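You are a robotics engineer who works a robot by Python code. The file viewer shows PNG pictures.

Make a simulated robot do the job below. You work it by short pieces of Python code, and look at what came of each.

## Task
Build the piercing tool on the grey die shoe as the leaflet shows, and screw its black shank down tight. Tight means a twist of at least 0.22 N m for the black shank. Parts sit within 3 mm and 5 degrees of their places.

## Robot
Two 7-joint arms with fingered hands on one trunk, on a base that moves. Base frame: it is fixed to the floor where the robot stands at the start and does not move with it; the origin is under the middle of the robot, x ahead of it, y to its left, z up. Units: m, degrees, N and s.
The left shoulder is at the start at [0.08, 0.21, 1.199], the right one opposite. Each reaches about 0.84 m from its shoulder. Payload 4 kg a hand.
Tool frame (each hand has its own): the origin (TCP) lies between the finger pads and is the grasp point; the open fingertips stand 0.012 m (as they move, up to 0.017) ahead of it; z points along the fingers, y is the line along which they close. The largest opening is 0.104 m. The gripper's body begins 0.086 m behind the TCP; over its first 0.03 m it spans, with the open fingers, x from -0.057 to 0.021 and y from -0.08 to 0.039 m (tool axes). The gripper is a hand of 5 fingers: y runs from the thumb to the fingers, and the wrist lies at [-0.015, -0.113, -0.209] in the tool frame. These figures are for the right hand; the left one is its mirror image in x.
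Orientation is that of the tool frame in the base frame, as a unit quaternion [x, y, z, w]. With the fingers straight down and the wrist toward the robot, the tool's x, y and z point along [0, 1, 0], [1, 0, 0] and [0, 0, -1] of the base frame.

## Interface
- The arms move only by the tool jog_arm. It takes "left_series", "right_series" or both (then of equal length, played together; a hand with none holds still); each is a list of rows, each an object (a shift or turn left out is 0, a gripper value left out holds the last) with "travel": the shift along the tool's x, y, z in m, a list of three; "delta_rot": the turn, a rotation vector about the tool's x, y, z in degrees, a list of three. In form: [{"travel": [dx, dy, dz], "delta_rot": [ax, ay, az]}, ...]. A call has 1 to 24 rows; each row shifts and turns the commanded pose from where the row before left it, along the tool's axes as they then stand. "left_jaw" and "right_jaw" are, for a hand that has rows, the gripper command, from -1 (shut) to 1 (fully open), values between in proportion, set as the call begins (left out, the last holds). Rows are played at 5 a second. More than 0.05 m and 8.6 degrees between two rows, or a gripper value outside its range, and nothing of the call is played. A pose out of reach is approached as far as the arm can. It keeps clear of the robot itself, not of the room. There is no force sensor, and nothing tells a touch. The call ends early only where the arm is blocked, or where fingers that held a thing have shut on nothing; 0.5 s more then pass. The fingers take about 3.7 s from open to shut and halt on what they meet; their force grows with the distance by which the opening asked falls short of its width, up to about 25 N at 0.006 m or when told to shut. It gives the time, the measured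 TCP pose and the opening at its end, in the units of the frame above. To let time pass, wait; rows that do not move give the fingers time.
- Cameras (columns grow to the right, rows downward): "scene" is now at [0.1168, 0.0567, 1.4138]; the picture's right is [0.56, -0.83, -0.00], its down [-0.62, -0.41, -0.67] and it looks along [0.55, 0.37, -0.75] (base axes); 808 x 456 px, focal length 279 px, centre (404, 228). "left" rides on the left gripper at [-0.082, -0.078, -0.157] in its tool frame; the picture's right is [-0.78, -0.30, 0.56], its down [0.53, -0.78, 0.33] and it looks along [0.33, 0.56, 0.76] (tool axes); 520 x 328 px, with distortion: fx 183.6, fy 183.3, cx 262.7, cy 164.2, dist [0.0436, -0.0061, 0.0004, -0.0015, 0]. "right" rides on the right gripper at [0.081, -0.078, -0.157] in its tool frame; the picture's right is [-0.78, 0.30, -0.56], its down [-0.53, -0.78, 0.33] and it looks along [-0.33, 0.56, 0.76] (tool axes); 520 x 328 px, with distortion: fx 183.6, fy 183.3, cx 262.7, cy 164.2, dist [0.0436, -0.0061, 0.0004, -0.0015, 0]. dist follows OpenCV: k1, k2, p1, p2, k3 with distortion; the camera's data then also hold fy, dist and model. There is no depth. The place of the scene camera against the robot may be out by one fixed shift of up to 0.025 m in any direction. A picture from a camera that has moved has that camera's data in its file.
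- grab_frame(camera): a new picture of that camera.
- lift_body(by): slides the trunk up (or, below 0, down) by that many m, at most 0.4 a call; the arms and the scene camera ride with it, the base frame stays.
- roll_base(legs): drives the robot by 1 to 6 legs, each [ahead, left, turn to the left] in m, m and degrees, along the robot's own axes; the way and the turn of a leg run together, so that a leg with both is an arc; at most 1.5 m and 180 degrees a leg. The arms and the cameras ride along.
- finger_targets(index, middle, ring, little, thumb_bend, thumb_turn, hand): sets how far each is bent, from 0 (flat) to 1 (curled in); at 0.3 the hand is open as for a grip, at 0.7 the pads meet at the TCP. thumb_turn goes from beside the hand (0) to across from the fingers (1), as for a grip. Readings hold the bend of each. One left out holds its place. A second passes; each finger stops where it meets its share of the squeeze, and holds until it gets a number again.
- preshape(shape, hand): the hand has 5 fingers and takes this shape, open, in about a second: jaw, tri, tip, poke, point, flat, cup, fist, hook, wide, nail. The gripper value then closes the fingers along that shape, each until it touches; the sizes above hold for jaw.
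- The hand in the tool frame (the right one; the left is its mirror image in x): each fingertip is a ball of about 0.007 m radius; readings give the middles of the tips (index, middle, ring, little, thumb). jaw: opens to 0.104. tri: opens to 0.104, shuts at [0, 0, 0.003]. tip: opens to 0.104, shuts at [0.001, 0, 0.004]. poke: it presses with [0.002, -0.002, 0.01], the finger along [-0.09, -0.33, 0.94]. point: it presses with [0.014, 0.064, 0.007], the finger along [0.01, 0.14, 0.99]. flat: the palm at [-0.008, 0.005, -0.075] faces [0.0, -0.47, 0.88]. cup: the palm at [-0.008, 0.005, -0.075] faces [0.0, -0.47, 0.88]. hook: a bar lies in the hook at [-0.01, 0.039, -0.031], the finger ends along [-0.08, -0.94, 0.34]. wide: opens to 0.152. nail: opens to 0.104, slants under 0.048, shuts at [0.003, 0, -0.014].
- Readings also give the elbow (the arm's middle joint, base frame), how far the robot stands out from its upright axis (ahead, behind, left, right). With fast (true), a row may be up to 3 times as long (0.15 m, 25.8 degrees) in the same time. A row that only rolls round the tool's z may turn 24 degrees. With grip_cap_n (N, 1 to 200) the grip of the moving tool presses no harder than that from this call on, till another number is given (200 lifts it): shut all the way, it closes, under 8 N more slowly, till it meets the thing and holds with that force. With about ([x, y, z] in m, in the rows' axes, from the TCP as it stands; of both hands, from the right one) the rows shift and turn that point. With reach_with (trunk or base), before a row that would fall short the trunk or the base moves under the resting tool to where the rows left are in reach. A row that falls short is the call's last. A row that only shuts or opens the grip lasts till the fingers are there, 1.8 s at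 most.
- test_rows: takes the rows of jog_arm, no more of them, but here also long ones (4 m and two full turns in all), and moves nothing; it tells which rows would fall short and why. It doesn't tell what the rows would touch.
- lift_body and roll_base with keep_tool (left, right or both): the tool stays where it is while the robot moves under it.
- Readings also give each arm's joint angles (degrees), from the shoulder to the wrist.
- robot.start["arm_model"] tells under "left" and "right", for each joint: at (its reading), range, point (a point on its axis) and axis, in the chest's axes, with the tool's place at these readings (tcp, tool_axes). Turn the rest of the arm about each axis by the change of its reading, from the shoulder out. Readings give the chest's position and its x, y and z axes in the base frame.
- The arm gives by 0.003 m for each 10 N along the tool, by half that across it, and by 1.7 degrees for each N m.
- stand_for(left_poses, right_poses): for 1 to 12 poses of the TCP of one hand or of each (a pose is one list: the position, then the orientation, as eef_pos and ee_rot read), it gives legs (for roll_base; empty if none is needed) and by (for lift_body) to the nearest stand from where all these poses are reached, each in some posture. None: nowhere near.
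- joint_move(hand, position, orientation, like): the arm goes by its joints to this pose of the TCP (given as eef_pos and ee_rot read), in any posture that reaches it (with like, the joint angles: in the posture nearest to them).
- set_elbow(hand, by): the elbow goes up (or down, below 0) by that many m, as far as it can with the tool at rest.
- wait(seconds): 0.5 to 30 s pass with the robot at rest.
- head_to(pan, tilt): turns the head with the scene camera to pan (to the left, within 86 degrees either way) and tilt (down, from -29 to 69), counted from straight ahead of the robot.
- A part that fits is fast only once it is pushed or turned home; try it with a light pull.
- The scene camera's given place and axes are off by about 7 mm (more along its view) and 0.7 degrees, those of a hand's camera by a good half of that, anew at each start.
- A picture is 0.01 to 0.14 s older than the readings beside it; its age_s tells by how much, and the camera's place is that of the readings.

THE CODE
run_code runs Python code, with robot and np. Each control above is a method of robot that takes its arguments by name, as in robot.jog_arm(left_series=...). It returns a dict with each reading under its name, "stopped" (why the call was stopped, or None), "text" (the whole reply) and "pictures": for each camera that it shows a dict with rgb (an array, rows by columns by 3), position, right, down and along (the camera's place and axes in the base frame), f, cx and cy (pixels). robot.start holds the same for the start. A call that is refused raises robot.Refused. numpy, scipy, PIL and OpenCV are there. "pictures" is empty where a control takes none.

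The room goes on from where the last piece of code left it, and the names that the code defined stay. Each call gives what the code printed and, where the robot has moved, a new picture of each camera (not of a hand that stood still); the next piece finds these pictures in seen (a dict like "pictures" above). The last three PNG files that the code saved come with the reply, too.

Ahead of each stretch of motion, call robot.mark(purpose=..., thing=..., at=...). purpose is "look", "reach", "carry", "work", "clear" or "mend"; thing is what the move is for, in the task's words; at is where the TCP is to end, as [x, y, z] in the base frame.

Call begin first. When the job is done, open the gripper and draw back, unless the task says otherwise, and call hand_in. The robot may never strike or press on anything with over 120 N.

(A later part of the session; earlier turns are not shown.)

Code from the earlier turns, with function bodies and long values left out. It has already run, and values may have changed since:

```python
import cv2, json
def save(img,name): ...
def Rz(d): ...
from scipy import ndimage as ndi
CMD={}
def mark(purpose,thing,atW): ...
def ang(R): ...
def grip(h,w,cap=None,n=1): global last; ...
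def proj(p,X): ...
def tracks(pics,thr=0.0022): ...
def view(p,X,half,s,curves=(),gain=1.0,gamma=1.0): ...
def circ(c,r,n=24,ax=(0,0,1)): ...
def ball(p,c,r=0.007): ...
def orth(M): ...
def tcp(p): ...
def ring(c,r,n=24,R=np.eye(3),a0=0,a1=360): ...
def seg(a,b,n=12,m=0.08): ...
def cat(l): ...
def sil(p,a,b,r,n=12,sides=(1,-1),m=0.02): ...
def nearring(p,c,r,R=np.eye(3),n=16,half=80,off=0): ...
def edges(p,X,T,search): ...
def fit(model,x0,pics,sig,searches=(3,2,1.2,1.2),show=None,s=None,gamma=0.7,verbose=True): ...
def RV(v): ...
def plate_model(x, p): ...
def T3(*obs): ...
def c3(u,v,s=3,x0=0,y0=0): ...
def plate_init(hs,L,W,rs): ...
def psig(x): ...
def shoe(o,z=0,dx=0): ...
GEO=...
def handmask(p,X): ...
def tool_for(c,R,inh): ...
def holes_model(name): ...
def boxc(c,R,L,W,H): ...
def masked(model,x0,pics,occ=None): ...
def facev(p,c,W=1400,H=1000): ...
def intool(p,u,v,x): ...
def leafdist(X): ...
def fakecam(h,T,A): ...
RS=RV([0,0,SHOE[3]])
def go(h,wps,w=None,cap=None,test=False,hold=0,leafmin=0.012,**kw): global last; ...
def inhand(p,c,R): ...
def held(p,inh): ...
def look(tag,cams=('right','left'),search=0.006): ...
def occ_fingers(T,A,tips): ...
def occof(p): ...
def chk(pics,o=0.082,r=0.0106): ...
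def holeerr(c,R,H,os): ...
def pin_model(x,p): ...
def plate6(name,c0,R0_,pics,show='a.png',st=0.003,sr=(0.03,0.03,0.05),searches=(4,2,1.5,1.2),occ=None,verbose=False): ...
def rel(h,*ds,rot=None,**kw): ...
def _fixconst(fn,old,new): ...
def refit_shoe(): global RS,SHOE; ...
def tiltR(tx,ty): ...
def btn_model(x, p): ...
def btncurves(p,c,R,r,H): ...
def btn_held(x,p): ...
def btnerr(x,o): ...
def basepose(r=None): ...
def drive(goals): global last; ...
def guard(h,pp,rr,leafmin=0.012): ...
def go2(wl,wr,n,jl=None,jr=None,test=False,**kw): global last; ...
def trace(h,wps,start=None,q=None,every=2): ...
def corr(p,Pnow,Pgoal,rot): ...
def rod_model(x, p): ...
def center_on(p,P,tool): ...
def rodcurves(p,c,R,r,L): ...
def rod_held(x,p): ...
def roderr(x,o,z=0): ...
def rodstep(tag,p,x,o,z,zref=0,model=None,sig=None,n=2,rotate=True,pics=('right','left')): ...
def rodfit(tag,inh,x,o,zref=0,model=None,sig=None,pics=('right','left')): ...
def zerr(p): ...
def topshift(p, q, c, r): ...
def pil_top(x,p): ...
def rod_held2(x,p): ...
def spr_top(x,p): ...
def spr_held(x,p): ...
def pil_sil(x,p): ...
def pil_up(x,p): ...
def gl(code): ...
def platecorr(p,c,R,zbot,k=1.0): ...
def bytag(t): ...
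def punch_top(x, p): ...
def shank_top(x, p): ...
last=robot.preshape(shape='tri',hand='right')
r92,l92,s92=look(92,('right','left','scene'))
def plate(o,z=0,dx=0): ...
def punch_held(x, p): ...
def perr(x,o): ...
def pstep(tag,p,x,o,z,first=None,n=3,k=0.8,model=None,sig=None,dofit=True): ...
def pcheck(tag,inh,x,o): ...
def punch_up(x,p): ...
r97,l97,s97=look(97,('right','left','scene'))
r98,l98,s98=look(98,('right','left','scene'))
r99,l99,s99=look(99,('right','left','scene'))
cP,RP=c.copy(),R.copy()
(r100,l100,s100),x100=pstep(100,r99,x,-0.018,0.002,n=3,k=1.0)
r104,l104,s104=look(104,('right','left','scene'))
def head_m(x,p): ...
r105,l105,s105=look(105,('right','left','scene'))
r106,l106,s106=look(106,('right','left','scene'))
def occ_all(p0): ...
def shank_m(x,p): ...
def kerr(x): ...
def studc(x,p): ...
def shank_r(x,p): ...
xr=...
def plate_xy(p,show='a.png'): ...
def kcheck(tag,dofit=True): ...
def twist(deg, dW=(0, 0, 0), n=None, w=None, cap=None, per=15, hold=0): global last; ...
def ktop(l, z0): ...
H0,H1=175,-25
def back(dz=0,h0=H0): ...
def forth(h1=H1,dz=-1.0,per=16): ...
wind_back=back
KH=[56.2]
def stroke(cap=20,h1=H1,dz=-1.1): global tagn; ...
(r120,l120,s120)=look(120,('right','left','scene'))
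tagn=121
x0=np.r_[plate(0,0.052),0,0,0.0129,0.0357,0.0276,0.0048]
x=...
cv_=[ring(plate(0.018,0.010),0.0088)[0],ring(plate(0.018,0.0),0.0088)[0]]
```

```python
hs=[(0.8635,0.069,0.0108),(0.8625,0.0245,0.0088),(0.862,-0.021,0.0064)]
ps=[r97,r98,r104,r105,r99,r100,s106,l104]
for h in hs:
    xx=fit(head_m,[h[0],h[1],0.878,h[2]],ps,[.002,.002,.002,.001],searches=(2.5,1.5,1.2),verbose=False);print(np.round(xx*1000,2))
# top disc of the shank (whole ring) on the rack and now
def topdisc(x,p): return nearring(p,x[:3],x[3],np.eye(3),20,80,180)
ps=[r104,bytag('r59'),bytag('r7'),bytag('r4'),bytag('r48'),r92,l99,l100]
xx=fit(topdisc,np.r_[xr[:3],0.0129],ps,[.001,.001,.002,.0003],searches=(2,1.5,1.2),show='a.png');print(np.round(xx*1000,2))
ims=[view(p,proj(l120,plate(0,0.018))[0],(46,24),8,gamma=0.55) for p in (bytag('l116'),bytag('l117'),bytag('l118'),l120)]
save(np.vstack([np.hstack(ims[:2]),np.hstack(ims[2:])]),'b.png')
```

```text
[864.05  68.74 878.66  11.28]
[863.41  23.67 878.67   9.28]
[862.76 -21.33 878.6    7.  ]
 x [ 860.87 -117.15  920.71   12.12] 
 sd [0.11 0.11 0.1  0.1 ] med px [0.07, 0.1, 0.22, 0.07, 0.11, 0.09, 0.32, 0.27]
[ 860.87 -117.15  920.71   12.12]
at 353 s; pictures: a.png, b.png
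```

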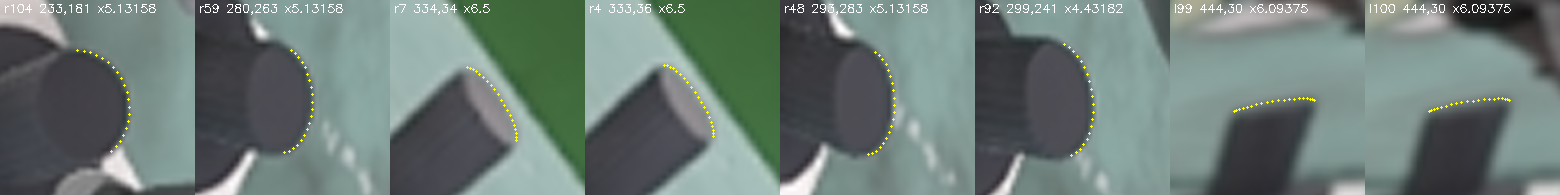

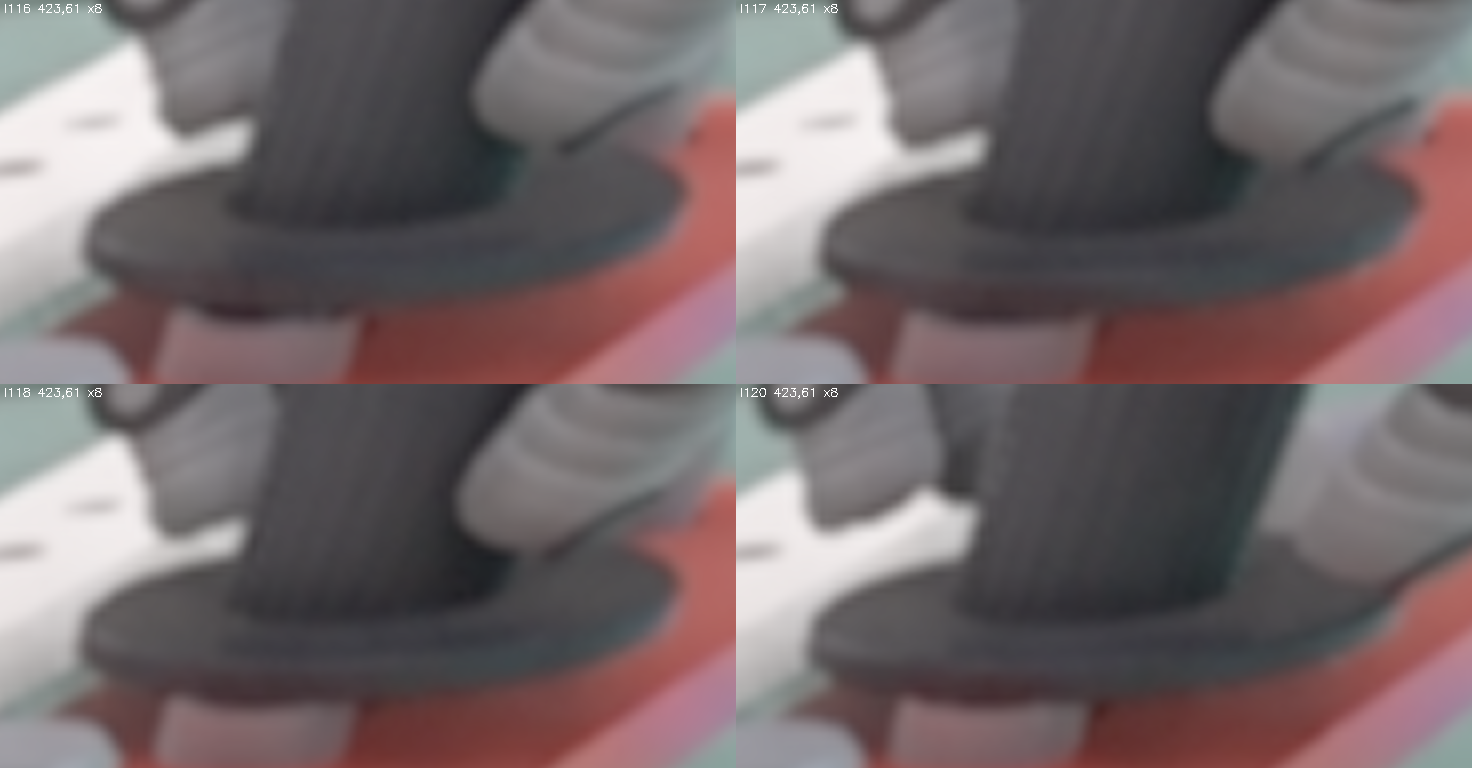

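```python
mark('work','black shank',plate(0,0.036))
p,A=CMD['right']
twist(-45,np.r_[(np.array([0.6973,0.3222])-p[:2])*1000,1.0],per=22)
r121,l121,s121=look(121,('right','left','scene'));print((tcp(r121)[0]-shoe(0))*1000)
grip('right',0,cap=200,n=3)
r122,l122,s122=look(122,('right','left','scene'));plate_xy(r122,None)
twist(20,(0,0,0),n=5)
r123,l123,s123=look(123,('right','left','scene'));plate_xy(r123,None);ktop(l123,0.052);print(last['right_fingertips'])
def unwrap(p,c,a0,a1,z0,z1,r=0.0125):
    th=np.radians(np.linspace(a0,a1,int((a1-a0)*6)));zz=np.linspace(z1,z0,120)
    X=np.array([[c[0]+r*np.cos(t),c[1]+r*np.sin(t),cP[2]+z] for z in zz for t in th]);uv=proj(p,X).reshape(len(zz),len(th),2).astype(np.float32)
    return cv2.remap(p['flt'].astype(np.float32),uv[...,0],uv[...,1],cv2.INTER_CUBIC)
ims=[view(p,proj(l120,plate(0,0.035))[0],(32,32),8,gamma=0.55) for p in (l121,l122,l123)]
ims2=[view(p,proj(r123,plate(0,0.035))[0],(32,32),8,gamma=0.55) for p in (r121,r122,r123)]
save(np.vstack([np.hstack(ims),np.hstack(ims2)]),'b.png')
```

```text
right t 354.1 stop None pos [0.6983 0.3223 0.9885] -cmd mm [ 1.   0.1 -1.7] ang [20.52  0.16 -0.32] w 0.0413 q [5.5, 109.0, -103.5, 111.5, 63.9, -69.9, 95.6] elb [ 0.6711 -0.0054  1.3011] chestz 1.1981
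   ["right joints allow a turn about the tool's z of: [110.0, -220.0]"]
r121 matched 40 / 60 med px 0.05 dt mm [-0.6 -0.3  0.4] dr [ 0.06 -0.01 -0.03]
  tcp [0.6988 0.322  0.9894] [20.51  0.18 -0.1 ] -cmd [ 1.5 -0.2 -0.9] over table 138.7
l121 matched 16 / 18 med px 0.05 dt mm [ 0.9 -1.1  0.4] dr [-0.04 -0.04 -0.07]
s121 matched 133 / 276 med px 0.07 dt mm [ 0.2 -0.1 -0.1] dr [0.01 0.01 0.  ]
[  0.7527   0.3364 114.0227]
right t 356.2 stop None pos [0.6979 0.3218 0.9881] -cmd mm [ 0.6 -0.4 -2.1] ang [20.31  0.    0.  ] w 0.0181 q [5.4, 109.0, -103.7, 111.5, 63.9, -70.1, 95.7] elb [ 0.6711 -0.0054  1.3011] chestz 1.1982
   ["right joints allow a turn about the tool's z of: [110.0, -220.0]"]
  tips [[0.0083, 0.0156, 0.004], [-0.0094, 0.0166, 0.0038], [-0.0249, -0.0071, -0.0635], [-0.0361, -0.007, -0.0686], [0.0001, -0.0166, 0.0022]] [0.63, 0.63, 1.0, 1.0, 0.63, 1.0]
r122 matched 42 / 63 med px 0.07 dt mm [ 1.1 -0.1 -0.5] dr [ 0.03  0.04 -0.1 ]
  tcp [0.6986 0.3213 0.9884] [20.34  0.02 -0.12] -cmd [ 1.3 -0.9 -1.8] over table 137.7
l122 matched 17 / 19 med px 0.06 dt mm [ 0.9 -1.1  0.4] dr [-0.04 -0.04 -0.06]
s122 matched 133 / 266 med px 0.07 dt mm [ 0.1 -0.1 -0.1] dr [0.01 0.01 0.  ]
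  plate in r122 [1.59 0.44 0.  ] 0.43 -0.18
right t 357.6 stop None pos [0.6971 0.3227 0.9874] -cmd mm [-0.2  0.5 -2.8] ang [ 0.64  0.07 -0.09] w 0.0154 q [-3.1, 108.1, -104.3, 106.8, 68.0, -84.2, 113.3] elb [0.6788 0.0369 1.2969] chestz 1.1985
   ["right joints allow a turn about the tool's z of: [90.0, -240.0]"]
r123 matched 38 / 60 med px 0.05 dt mm [-0.3  0.4 -0.4] dr [-0.05  0.02 -0.05]
  tcp [0.6978 0.323  0.9881] [ 0.7   0.05 -0.05] -cmd [ 0.5  0.8 -2.1] over table 137.4
l123 matched 17 / 19 med px 0.06 dt mm [ 1.  -1.1  0.4] dr [-0.04 -0.04 -0.07]
s123 matched 127 / 268 med px 0.06 dt mm [ 0.  -0.  -0.1] dr [ 0.01 -0.01 -0.  ]
  plate in r123 [1.5  0.22 0.  ] -0.29 -0.13
  top over plate (by top rim, by flange) [np.float64(52.26), np.float64(50.74)]
[[0.0104, 0.0141, 0.0035], [-0.0092, 0.0171, 0.0037], [-0.0253, -0.0041, -0.0664], [-0.0374, -0.0068, -0.0707], [-0.0048, -0.0154, 0.0021]]
at 358 s; pictures: scene, right, b.png
```

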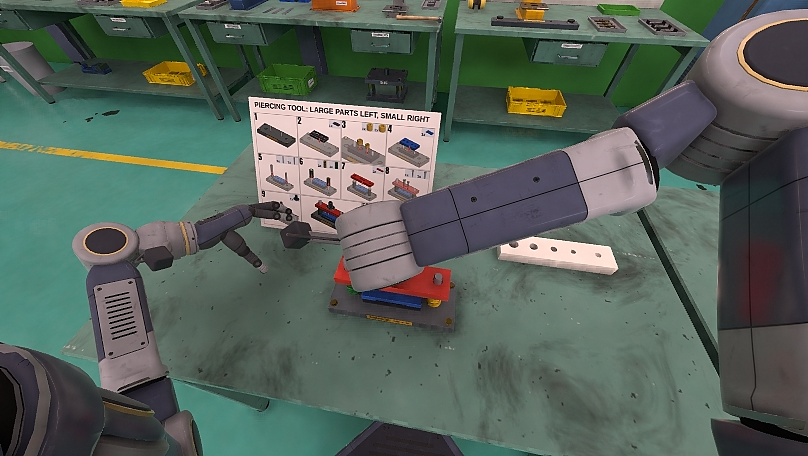

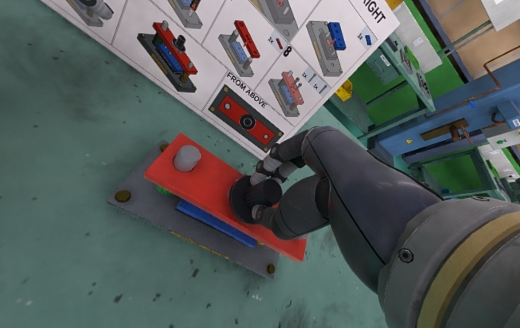

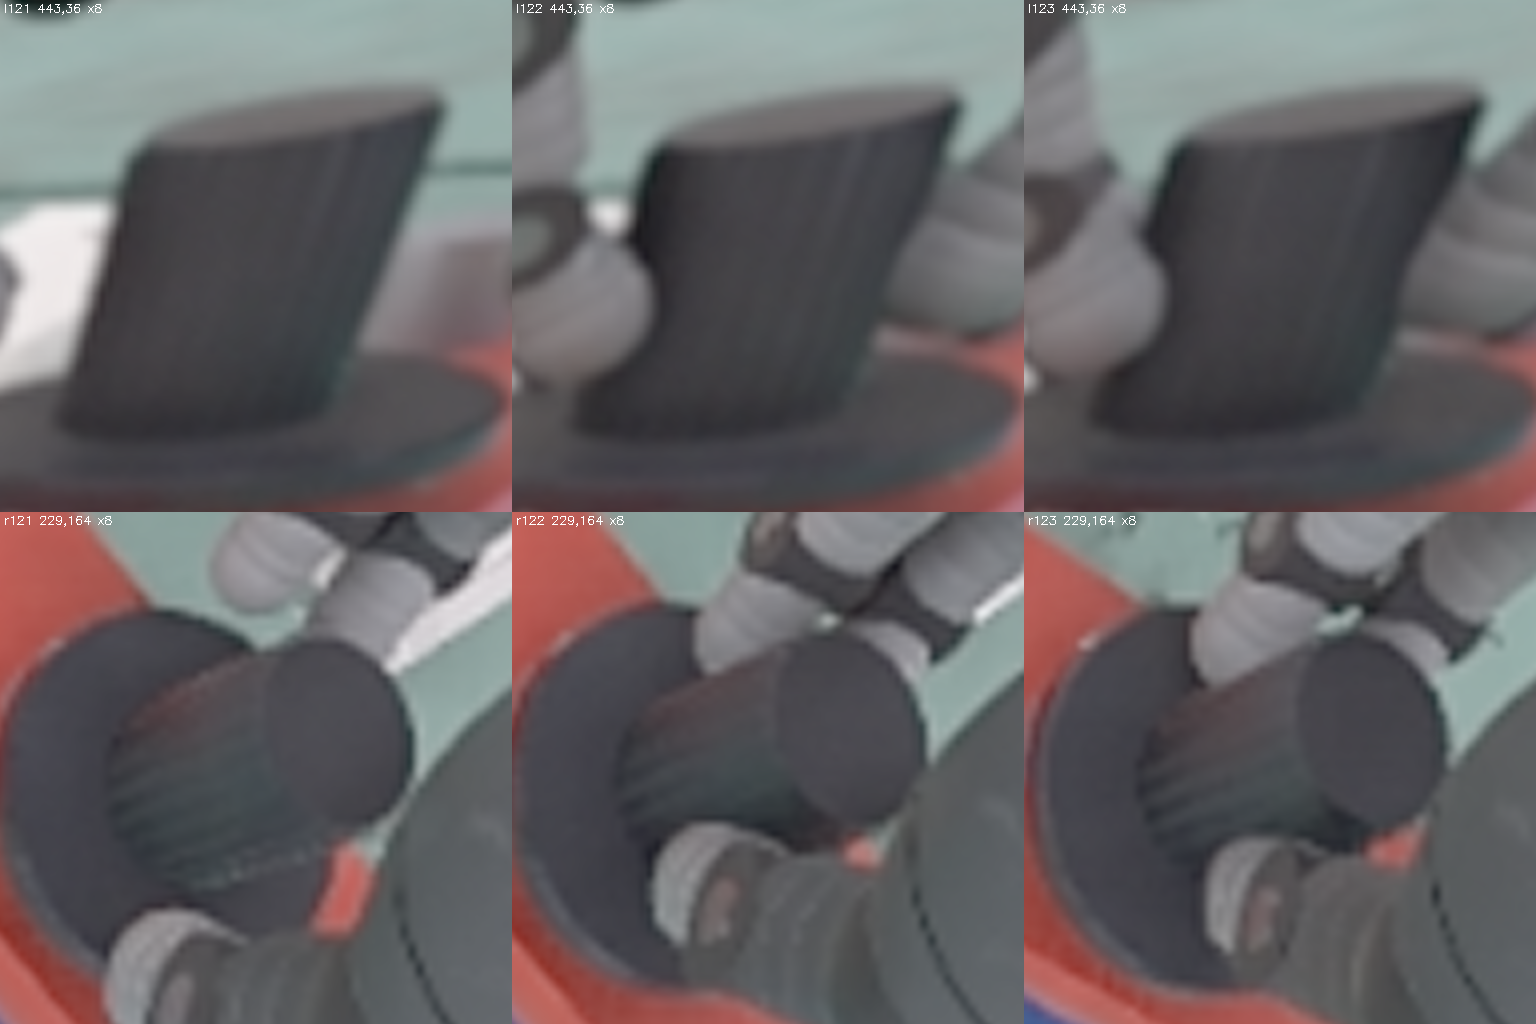

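```python
twist(12,(0,0,0),n=4)
r124,l124,s124=look(124,('right','left','scene'));plate_xy(r124,None);ktop(l124,0.052);print(last['right_fingertips'],ang(CMD['right'][1]))
def kaxis(l):
    def m(x,p): return cat([nearring(p,x[:3],0.0129,np.eye(3),24,60,180),sil(p,x[:3],x[:3]-[0,0,0.008],0.0129,8,m=0.1)])
    return fit(m,plate(0,0.052,0.002),[l],[.002,0.0002,0.002],searches=(2.5,1.5,1.2),verbose=False)
rowsI=[];prof=[]
for l in (l120,l121,l122,l123,l124):
    c_=kaxis(l);u=unwrap(l,c_,55,160,0.022,0.049).mean(2);u=u-ndi.gaussian_filter1d(u,45,axis=1);prof.append(u.mean(0))
    rowsI.append(np.clip(128+u*30,0,255).astype(np.uint8))
save(cv2.resize(np.repeat(np.vstack(rowsI)[...,None],3,2),None,fx=2,fy=1.5),'a.png')
ims=[view(p,proj(l120,plate(0,0.035))[0],(32,32),8,gamma=0.55) for p in (l122,l123,l124)]
ims2=[view(p,proj(r123,plate(0,0.035))[0],(32,32),8,gamma=0.55) for p in (r122,r123,r124)]
save(np.vstack([np.hstack(ims),np.hstack(ims2)]),'b.png')
```

```text
right t 358.9 stop None pos [0.6973 0.3231 0.9873] -cmd mm [-0.   0.9 -2.9] ang [-10.97   0.41  -0.03] w 0.0149 q [-7.4, 107.1, -104.5, 102.6, 71.5, -91.1, 122.2] elb [0.6774 0.0584 1.2909] chestz 1.1985
   ["right joints allow a turn about the tool's z of: [80.0, -260.0]"]
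r124 matched 33 / 57 med px 0.06 dt mm [-0.3  0.3  0. ] dr [-0.09  0.03 -0.04]
  tcp [0.698  0.3237 0.9881] [-10.85   0.35  -0.07] -cmd [ 0.7  1.5 -2.1] over table 137.5
l124 matched 17 / 19 med px 0.06 dt mm [ 0.9 -1.1  0.5] dr [-0.04 -0.03 -0.05]
s124 matched 127 / 275 med px 0.07 dt mm [-0.1  0.1 -0.1] dr [ 0.   -0.02 -0.  ]
  plate in r124 [ 1.46 -0.19  0.  ] -0.64 -0.03
  top over plate (by top rim, by flange) [np.float64(52.33), np.float64(50.91)]
[[0.01, 0.0139, 0.0038], [-0.0092, 0.0171, 0.0037], [-0.0253, -0.0041, -0.0664], [-0.0374, -0.0068, -0.0707], [-0.0072, -0.0153, 0.0014]] [-12.   0.   0.]
at 359 s; pictures: scene, right, a.png, b.png
```

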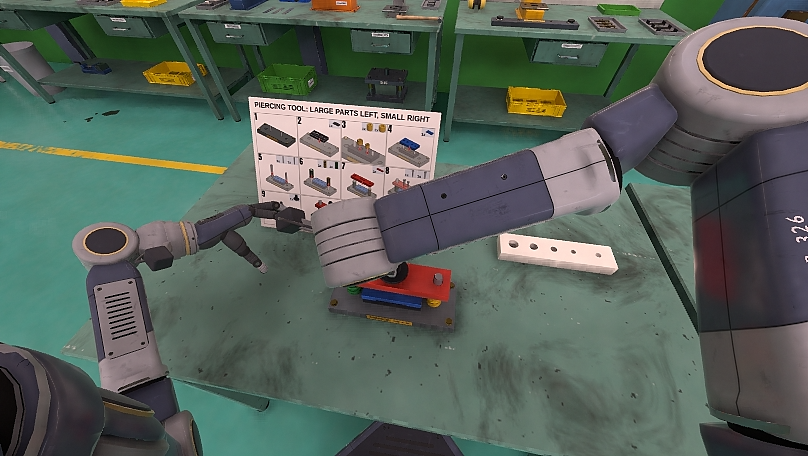

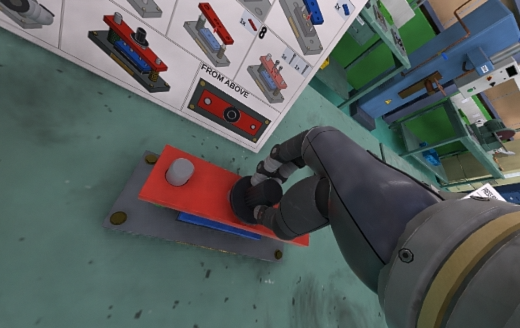

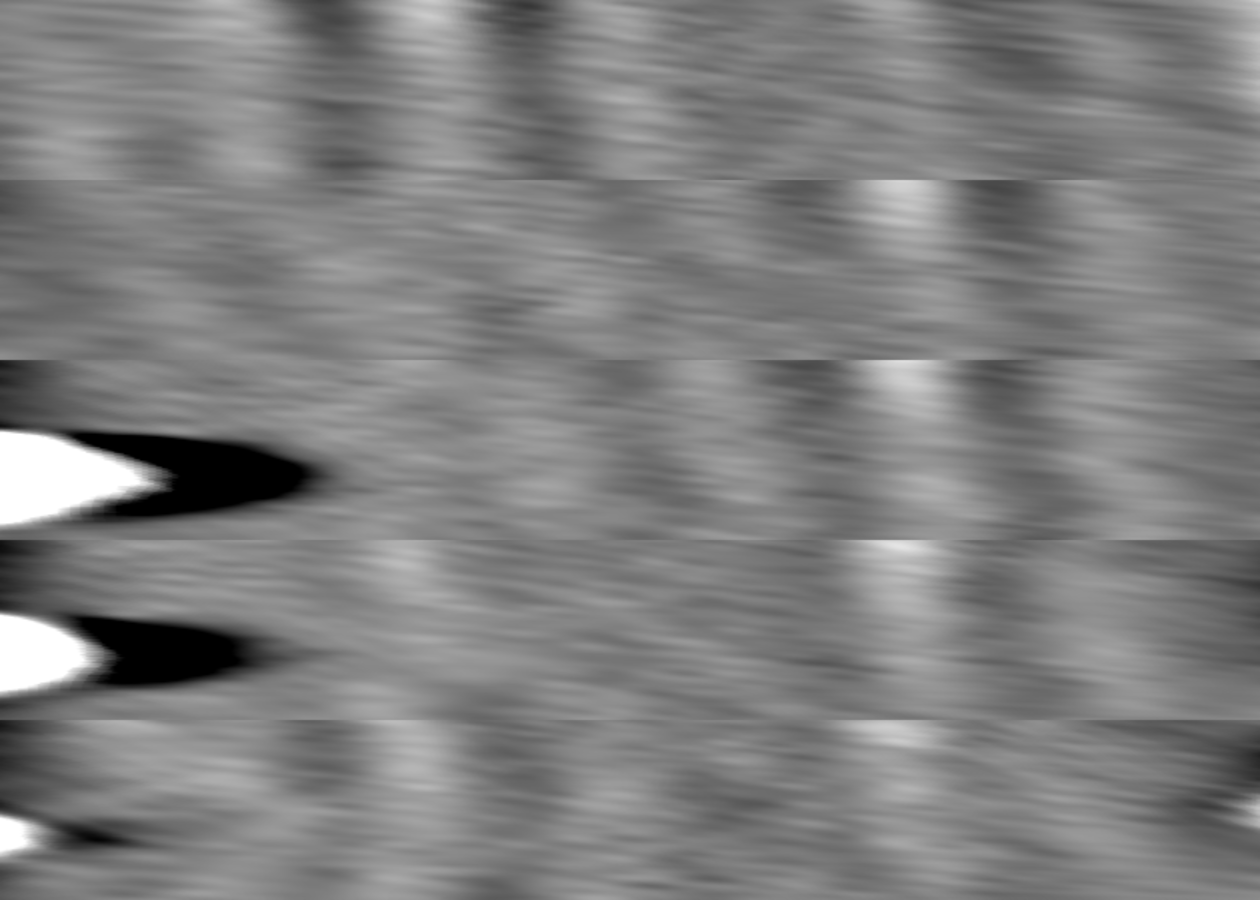

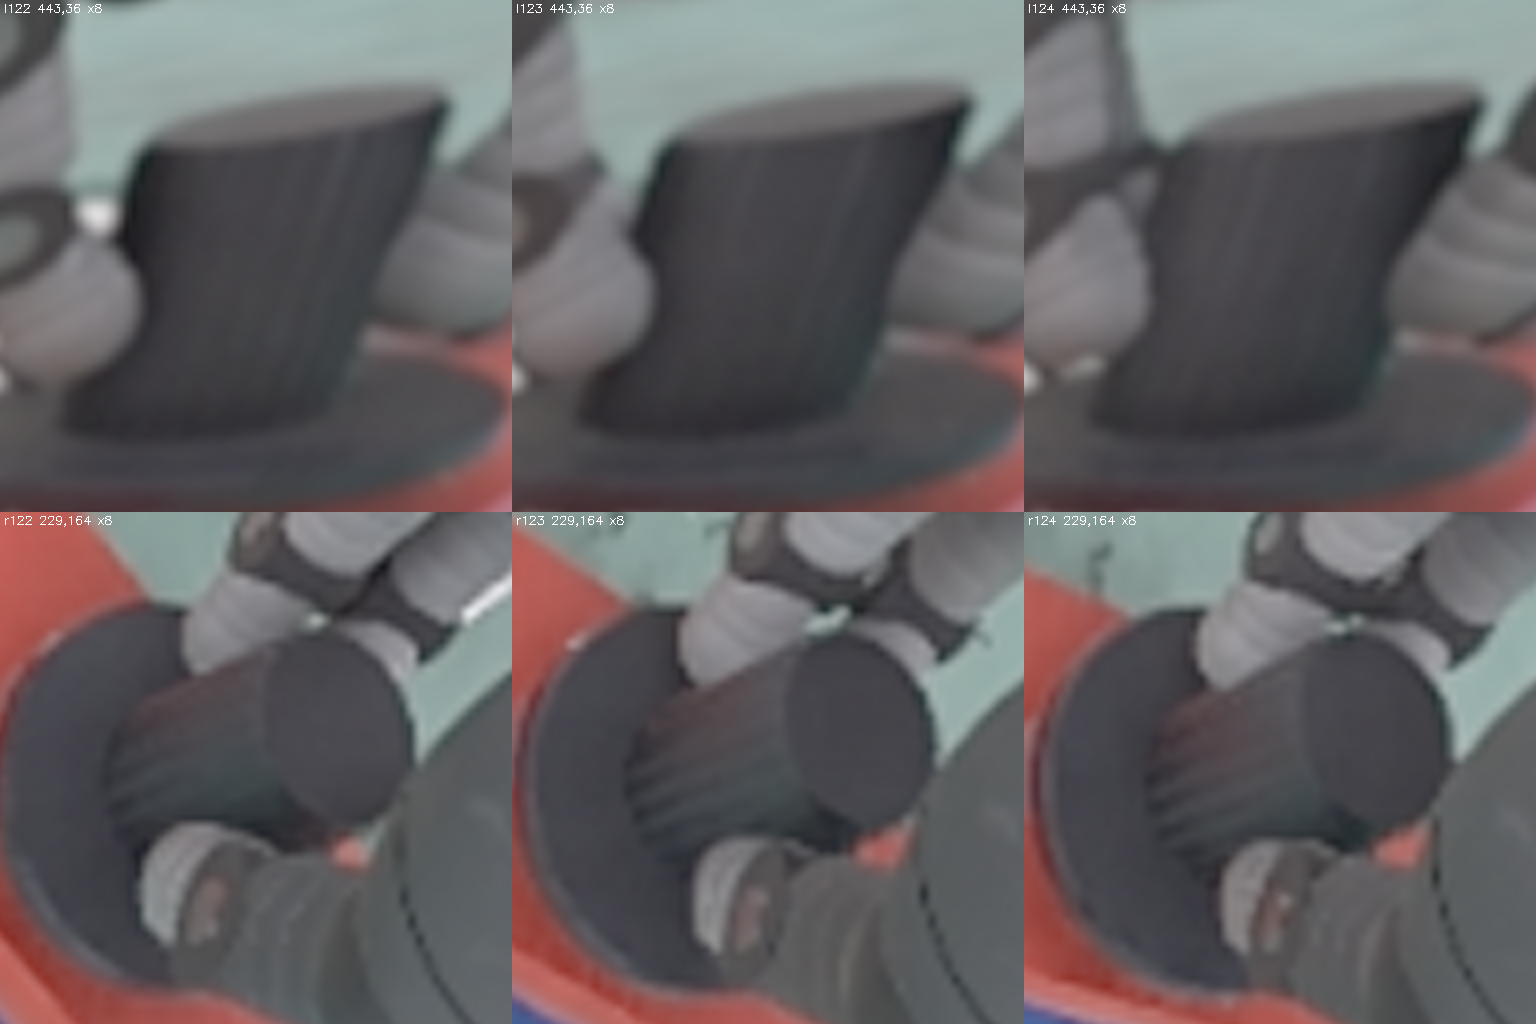

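```python
rel('right',[-1.8,0,0],n=2)
r125,l125,s125=look(125,('right','left','scene'));plate_xy(r125,None);print(last['right_fingertips'],(kaxis(l125)-shoe(0))*1000)
mark('clear','black shank',CMD['right'][0]+[0,0,0.06])
grip('right',0.044,n=2)
r126,l126,s126=look(126,('right','left','scene'));plate_xy(r126,'a.png');ktop(l126,0.052);print((kaxis(l126)-shoe(0))*1000)
hl=[ang(tcp(p)[1])[0] for p in (r124,r125,r126)];print(hl,'torque',(hl[0]-hl[2])/1.7,(hl[1]-hl[2])/1.7)
rowsI=[]
for l in (l120,l121,l124,l125,l126):
    c_=kaxis(l);u=unwrap(l,c_,55,160,0.022,0.049).mean(2);u=u-ndi.gaussian_filter1d(u,45,axis=1)
    rowsI.append(np.clip(128+u*30,0,255).astype(np.uint8))
save(cv2.resize(np.repeat(np.vstack(rowsI)[...,None],3,2),None,fx=2,fy=1.2),'b.png')
```

```text
right t 359.5 stop None pos [0.6969 0.3213 0.9891] -cmd mm [ 1.4 -0.9 -1.1] ang [-10.97   0.21  -0.14] w 0.0147 q [-7.5, 107.1, -104.5, 102.7, 71.6, -91.4, 122.3] elb [0.6769 0.0596 1.2919] chestz 1.1985
   ["right joints allow a turn about the tool's z of: [80.0, -260.0]"]
r125 matched 30 / 54 med px 0.05 dt mm [-0.3  0.9 -0.2] dr [ 0.    0.01 -0.04]
  tcp [0.6973 0.3226 0.9882] [-10.91   0.19  -0.15] -cmd [ 1.8  0.4 -2.1] over table 137.5
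l125 matched 17 / 18 med px 0.05 dt mm [ 0.9 -1.2  0.4] dr [-0.04 -0.03 -0.06]
s125 matched 132 / 268 med px 0.07 dt mm [-0.1 -0.  -0.1] dr [ 0.01 -0.02 -0.  ]
  plate in r125 [ 0.99 -0.01  0.  ] -0.65 -0.08
[[0.0098, 0.014, 0.003], [-0.0074, 0.0175, 0.0038], [-0.0253, -0.0041, -0.0664], [-0.0374, -0.0068, -0.0707], [-0.0056, -0.016, 0.0033]] [  0.9292  -0.1531 130.3769]
right t 361.2 stop None pos [0.695  0.3224 0.9868] -cmd mm [-0.5  0.2 -3.4] ang [-11.54   0.26   0.01] w 0.0451 q [-7.7, 107.0, -104.5, 102.4, 72.0, -91.8, 122.7] elb [0.6789 0.0582 1.2924] chestz 1.1994
   ["right joints allow a turn about the tool's z of: [80.0, -260.0]"]
  tips [[0.0095, 0.0294, 0.0039], [-0.0097, 0.0304, 0.004], [-0.0253, -0.006, -0.056], [-0.037, -0.0081, -0.0629], [-0.0013, -0.0298, 0.0015]] [0.53, 0.53, 0.95, 0.97, 0.51, 1.0]
r126 matched 34 / 58 med px 0.07 dt mm [-0.4  0.9 -0.6] dr [-0.01  0.05 -0.05]
  tcp [0.6962 0.3223 0.9886] [-11.58   0.13   0.04] -cmd [ 0.7  0.1 -1.6] over table 137.9
l126 matched 16 / 18 med px 0.06 dt mm [ 0.9 -1.1  0.4] dr [-0.05 -0.05 -0.04]
s126 matched 126 / 252 med px 0.06 dt mm [ 0.2  0.  -0. ] dr [ 0.    0.01 -0.01]
  plate in r126 [0.88 0.29 0.  ] 0.22 -0.1
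  top over plate (by top rim, by flange) [np.float64(52.12), np.float64(50.67)]
[  0.6708  -0.1622 130.2517]
[np.float64(-10.85), np.float64(-10.91), np.float64(-11.58)] torque 0.4294117647058826 0.3941176470588235
at 361 s; pictures: scene, right, a.png, b.png
```

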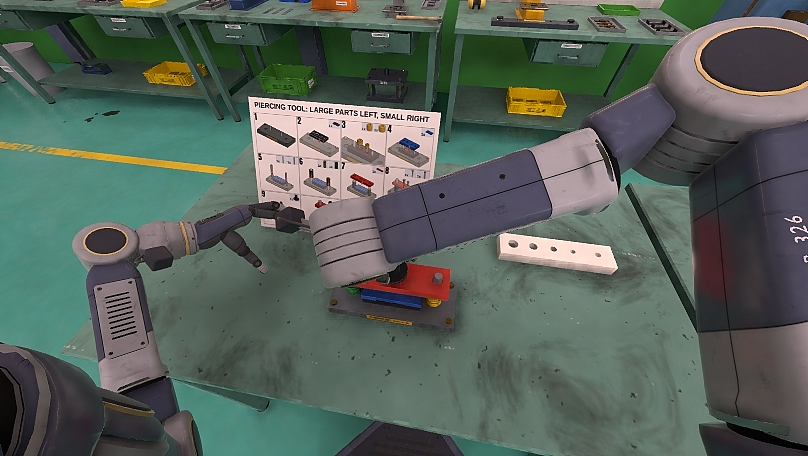

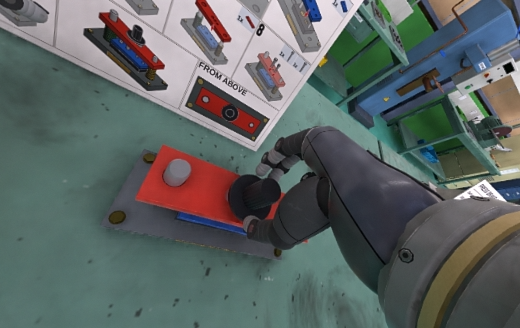

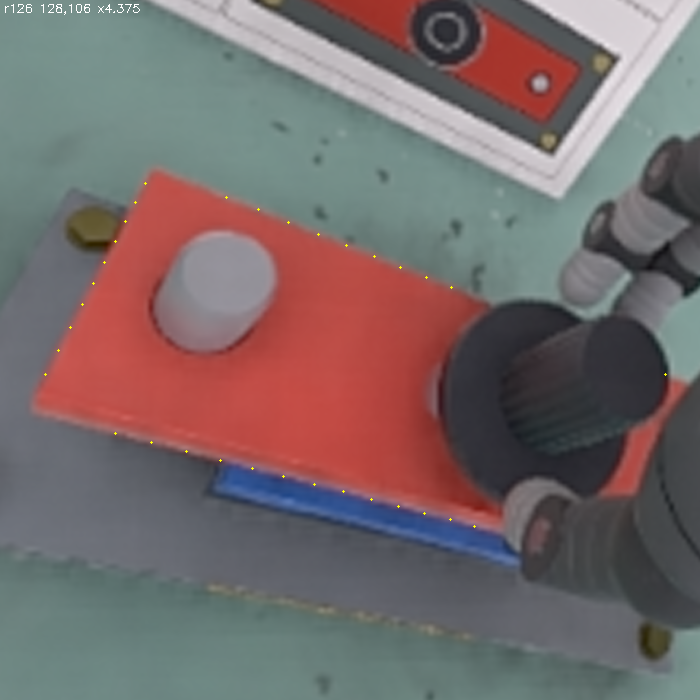

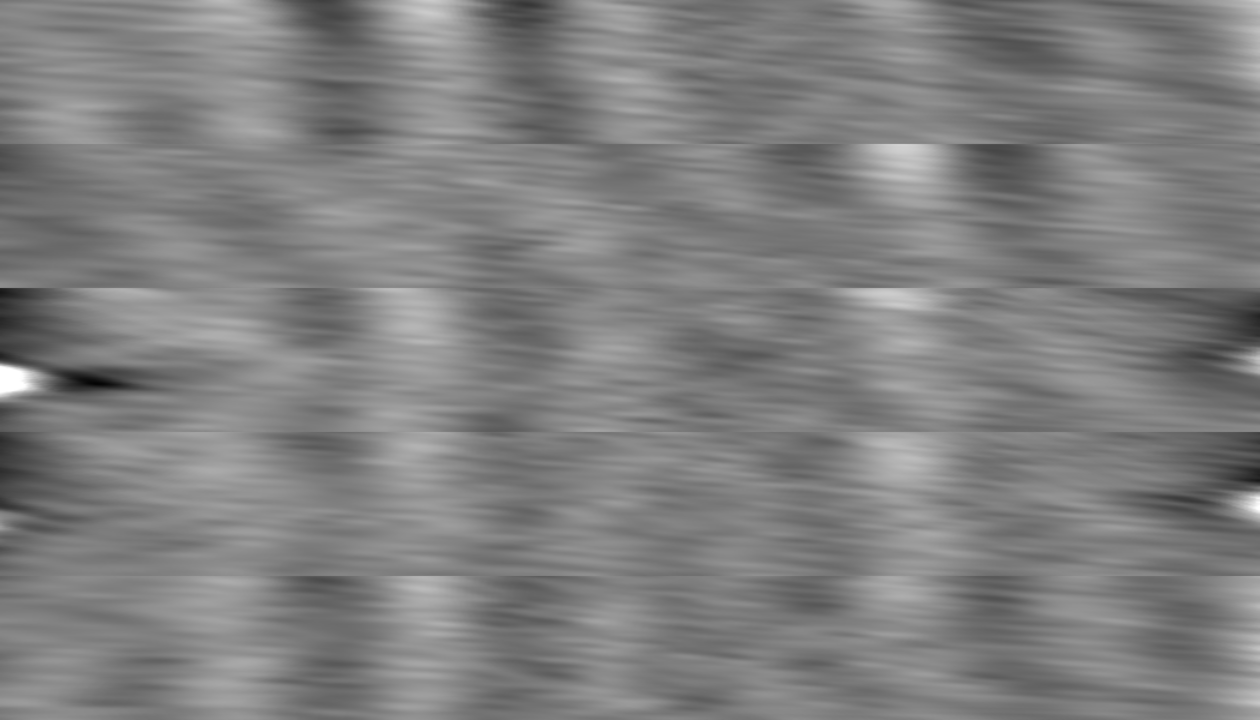

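```python
print(CMD['left'][0],ang(CMD['left'][1]))
p0=CMD['right'][0];pl=CMD['left'][0]
wr=[(p0+[0,0,0.06],-8),((0.66,0.16,1.075),15)]
wl=[(pl+[-0.07,0.0,0.03],None)]
go('right',wr,test=True,blend=0.02);go('left',wl,test=True);trace('right',wr);trace('left',wl)
```

```text
[0.7445 0.5701 0.9389] [-20.11 -33.85 -13.06]
8 rows: every row is in reach
right fingertips at the last pose, as now bent (base frame): [[0.583, 0.403, 1.069], [0.595, 0.389, 1.069], [0.575, 0.354, 1.129], [0.58, 0.343, 1.136], [0.541, 0.36, 1.071]]
4 rows: every row is in reach
left fingertips at the last pose, as now bent (base frame): [[0.488, 0.763, 0.993], [0.492, 0.777, 0.985], [0.494, 0.794, 0.981], [0.486, 0.816, 0.989], [0.381, 0.765, 0.944]]
[0.6955 0.3222 1.0058] -10.96 [  -7.  109. -102.  102.   74.  -93.  120.] elb [0.677 0.057 1.301] 0.0
[0.6897 0.2956 1.0542] -4.24 [  3. 115. -93. 109.  78. -92. 111.] elb [0.664 0.009 1.328] 0.0
[0.6765 0.2353 1.0635] 4.32 [ 21. 116. -84. 123.  78. -87. 101.] elb [ 0.641 -0.073  1.329] 0.0
[0.6633 0.1751 1.0727] 12.86 [ 43. 112. -73. 132.  81. -82.  84.] elb [ 0.591 -0.163  1.305] 0.0
[0.66  0.16  1.075] 15.0 [ 48. 110. -70. 134.  82. -81.  78.] elb [ 0.573 -0.184  1.294] 0.0
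[0.7328 0.5701 0.9439] -20.11 [ 84.  25. -43.  96.  83. -91. -36.] elb [0.385 0.575 0.923] 0.0
[0.6862 0.5701 0.9639] -20.11 [ 91.  22. -41. 103.  84. -99. -33.] elb [0.372 0.558 0.917] 0.0
[0.6745 0.5701 0.9689] -20.11 [  93.   22.  -41.  105.   85. -101.  -33.] elb [0.369 0.555 0.916] 0.0
at 361 s; pictures: scene
```

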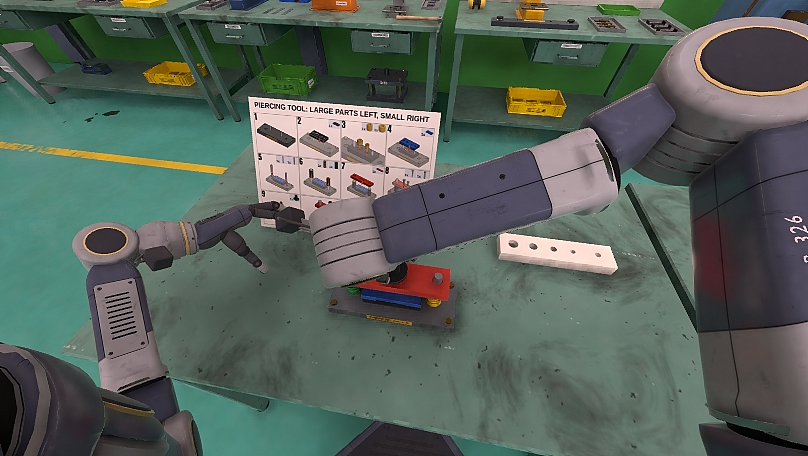

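```python
wr=[(p0+[0,0,0.06],-8),((0.68,0.13,1.07),15)]
mark('clear','black shank',np.array([0.68,0.13,1.07]))
go2(wl,wr,10,jl=0.104,jr=0.104,blend=0.02)
r127,l127,s127=look(127,('right','left','scene'))
def allcurves(p):
    cv=[ring(shoe(0.082,0.1036),0.0095)[0],ring(shoe(-0.082,0.0961),0.0075)[0],ring(shoe(0,0.130),0.0125)[0],ring(shoe(0,0.094),0.027,40)[0]]
    for L,W,z in ((0.104,0.028,0.078),(0.058,0.028,0.030)):
        cs=[shoe(a*L,z,b*W) for a,b in ((1,1),(1,-1),(-1,-1),(-1,1))];cv+=[seg(cs[i],cs[(i+1)%4],10)[0] for i in ((0,1,2,3) if z>0.05 else (1,))]
    return cv
save(np.hstack([view(l127,shoe(0,0.06),(85,85),4.5,gamma=0.8),view(s127,shoe(0,0.06),(85,85),4.5,gamma=0.8)]),'a.png')
save(np.hstack([view(p,shoe(0,0.06),(85,85),4.5,allcurves(p),gamma=0.8) for p in (l127,s127)]),'b.png')
save(np.hstack([view(r127,shoe(0,0.06),(110,85),3.5,gamma=0.8),view(r127,shoe(0,0.06),(110,85),3.5,allcurves(r127),gamma=0.8)]),'c.png')
```

```text
left t 363.8 stop None pos [0.6731 0.57   0.972 ] -cmd mm [-1.4 -0.2  3.1] ang [-20.26 -33.69 -12.74] w 0.1038 q [92.7, 22.0, -40.0, 105.7, 85.3, -101.9, -32.1] elb [0.3675 0.5542 0.9141] chestz 1.1994
   ["left joints allow a turn about the tool's z of: [150.0, -200.0]", "right joints allow a turn about the tool's z of: [0.0, -180.0]"]
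right t 363.8 stop None pos [0.6822 0.1283 1.0684] -cmd mm [ 2.2 -1.7 -1.6] ang [15.44  0.48 -0.18] w 0.1038 q [54.8, 98.2, -68.5, 133.2, 76.8, -84.0, 66.1] elb [ 0.5537 -0.2145  1.2367] chestz 1.1994
   ["left joints allow a turn about the tool's z of: [150.0, -200.0]", "right joints allow a turn about the tool's z of: [0.0, -180.0]"]
r127 matched 54 / 98 med px 0.05 dt mm [-0.5  1.1  0.6] dr [ 0.09  0.01 -0.01]
  tcp [0.6822 0.1285 1.0692] [15.47  0.35 -0.25] -cmd [ 2.2 -1.5 -0.8] over table 218.5
l127 matched 21 / 29 med px 0.07 dt mm [ 1.1 -0.6  2. ] dr [ 0.01 -0.05  0.02]
s127 matched 139 / 284 med px 0.07 dt mm [-0.2  0.1 -0.2] dr [ 0.01 -0.02 -0.01]
at 364 s; pictures: scene, right, left, a.png, b.png, c.png
```

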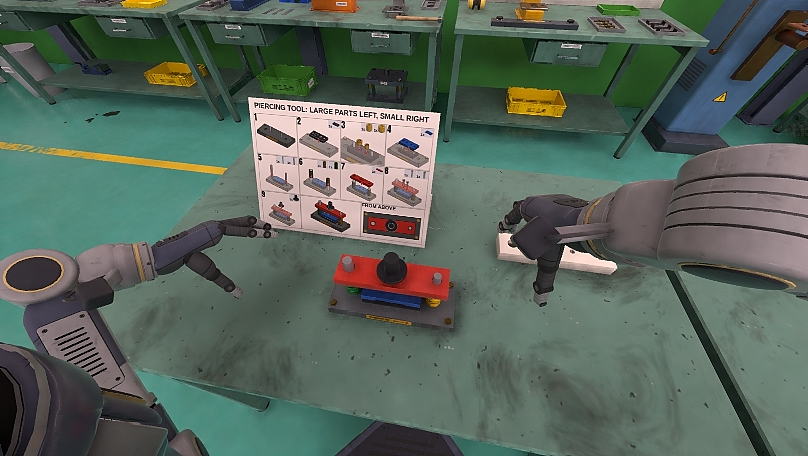

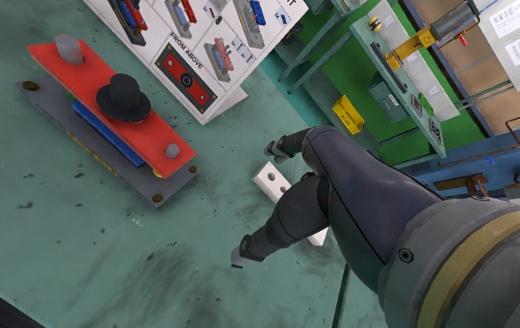

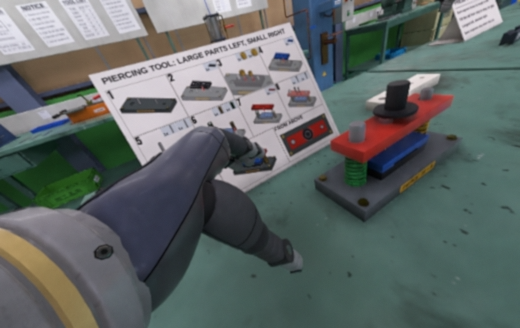

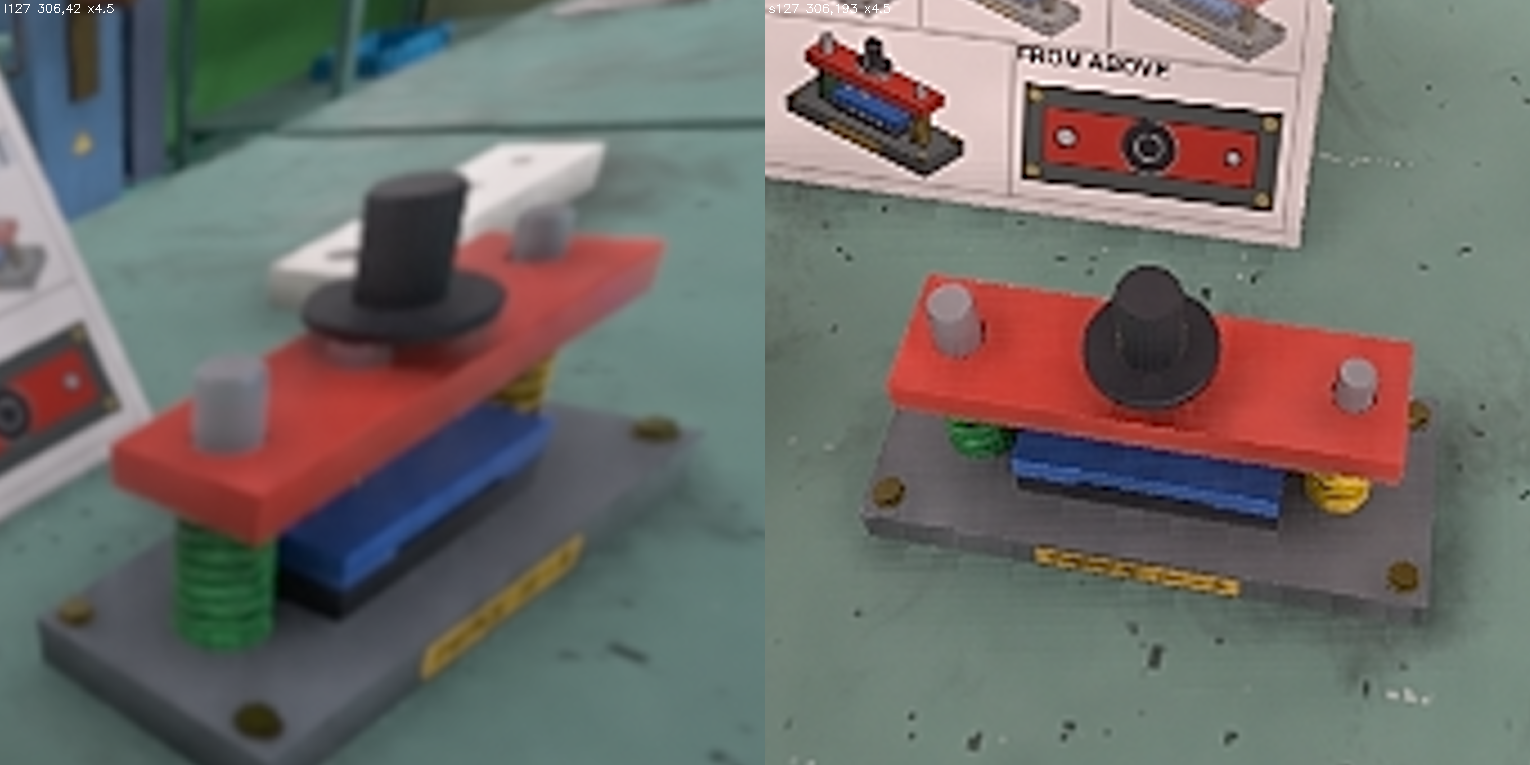

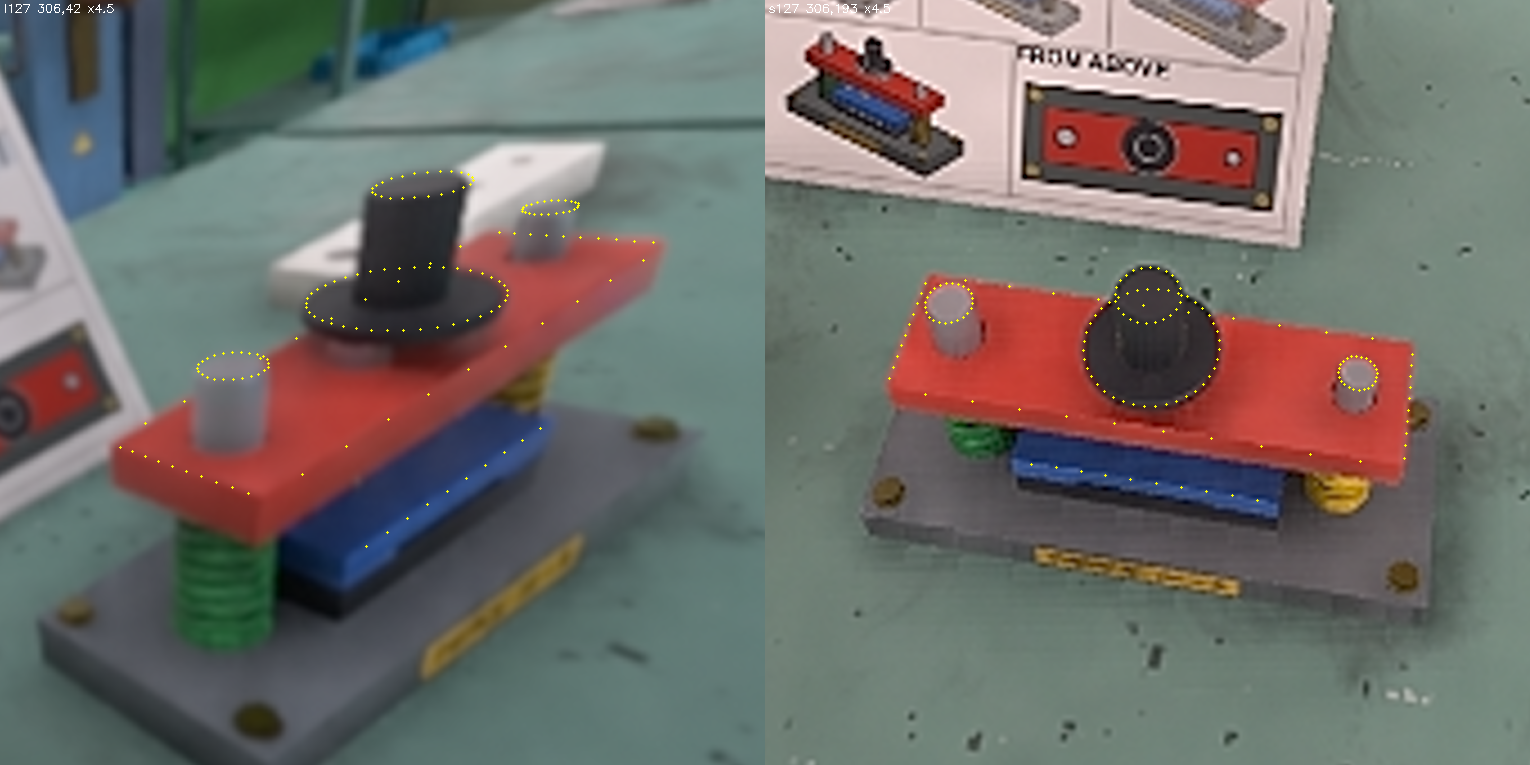

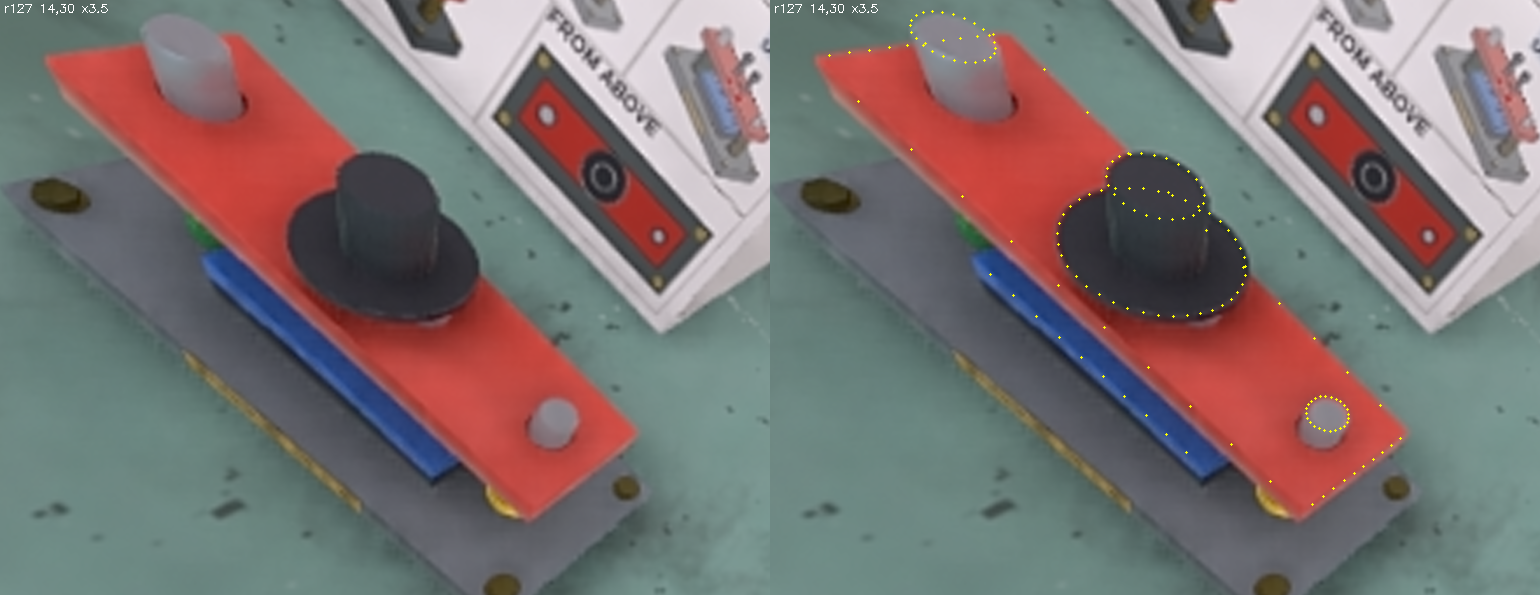

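```python
GEO['red0']=(0.104,0.028,0.018,[])
ps=[r127,l127,s127]
c,R=plate6('red0',shoe(0,0.078),RS,ps,st=0.002,sr=(0.02,0.02,0.02),show=None);holeerr(c,R,0.018,(0.082,0,-0.082))
for nm,c_,r_ in (('shank top',shoe(0,0.130),0.0125),('left pillar top',shoe(0.082,0.1036),0.0095),('right pillar top',shoe(-0.082,0.0961),0.0075)):
    xx=fit(topdisc,np.r_[c_,r_],ps,[.002,.002,.002,.0002],searches=(2,1.5,1.2),verbose=False);print(nm,np.round((xx[:3]-c_)*1000,2))
xx=fit(head_m,[0.864,0.0687,0.8787,0.0112],[r127,s126],[.002,.002,0,.0005],searches=(2.5,1.5,1.2),verbose=False);print('rack hole',np.round(xx*1000,2))
```

```text
red0 top centre [0.6986 0.3218 0.9536] yaw,tx,ty [-0.87 -0.23  0.91]
  hole 0.082 bottom - target mm [ 0.21  0.05 59.92]
  hole 0 bottom - target mm [ 0.28  0.05 60.27]
  hole -0.082 bottom - target mm [ 0.35  0.05 60.62]
shank top [1.   0.24 0.16]
left pillar top [ 0.54  0.05 -0.42]
right pillar top [ 0.54 -0.17 -1.36]
rack hole [864.    68.61 878.7   11.06]
at 364 s; pictures: none, as the robot has not moved
```

Request:
hand_in()

```text
Handed in.
```

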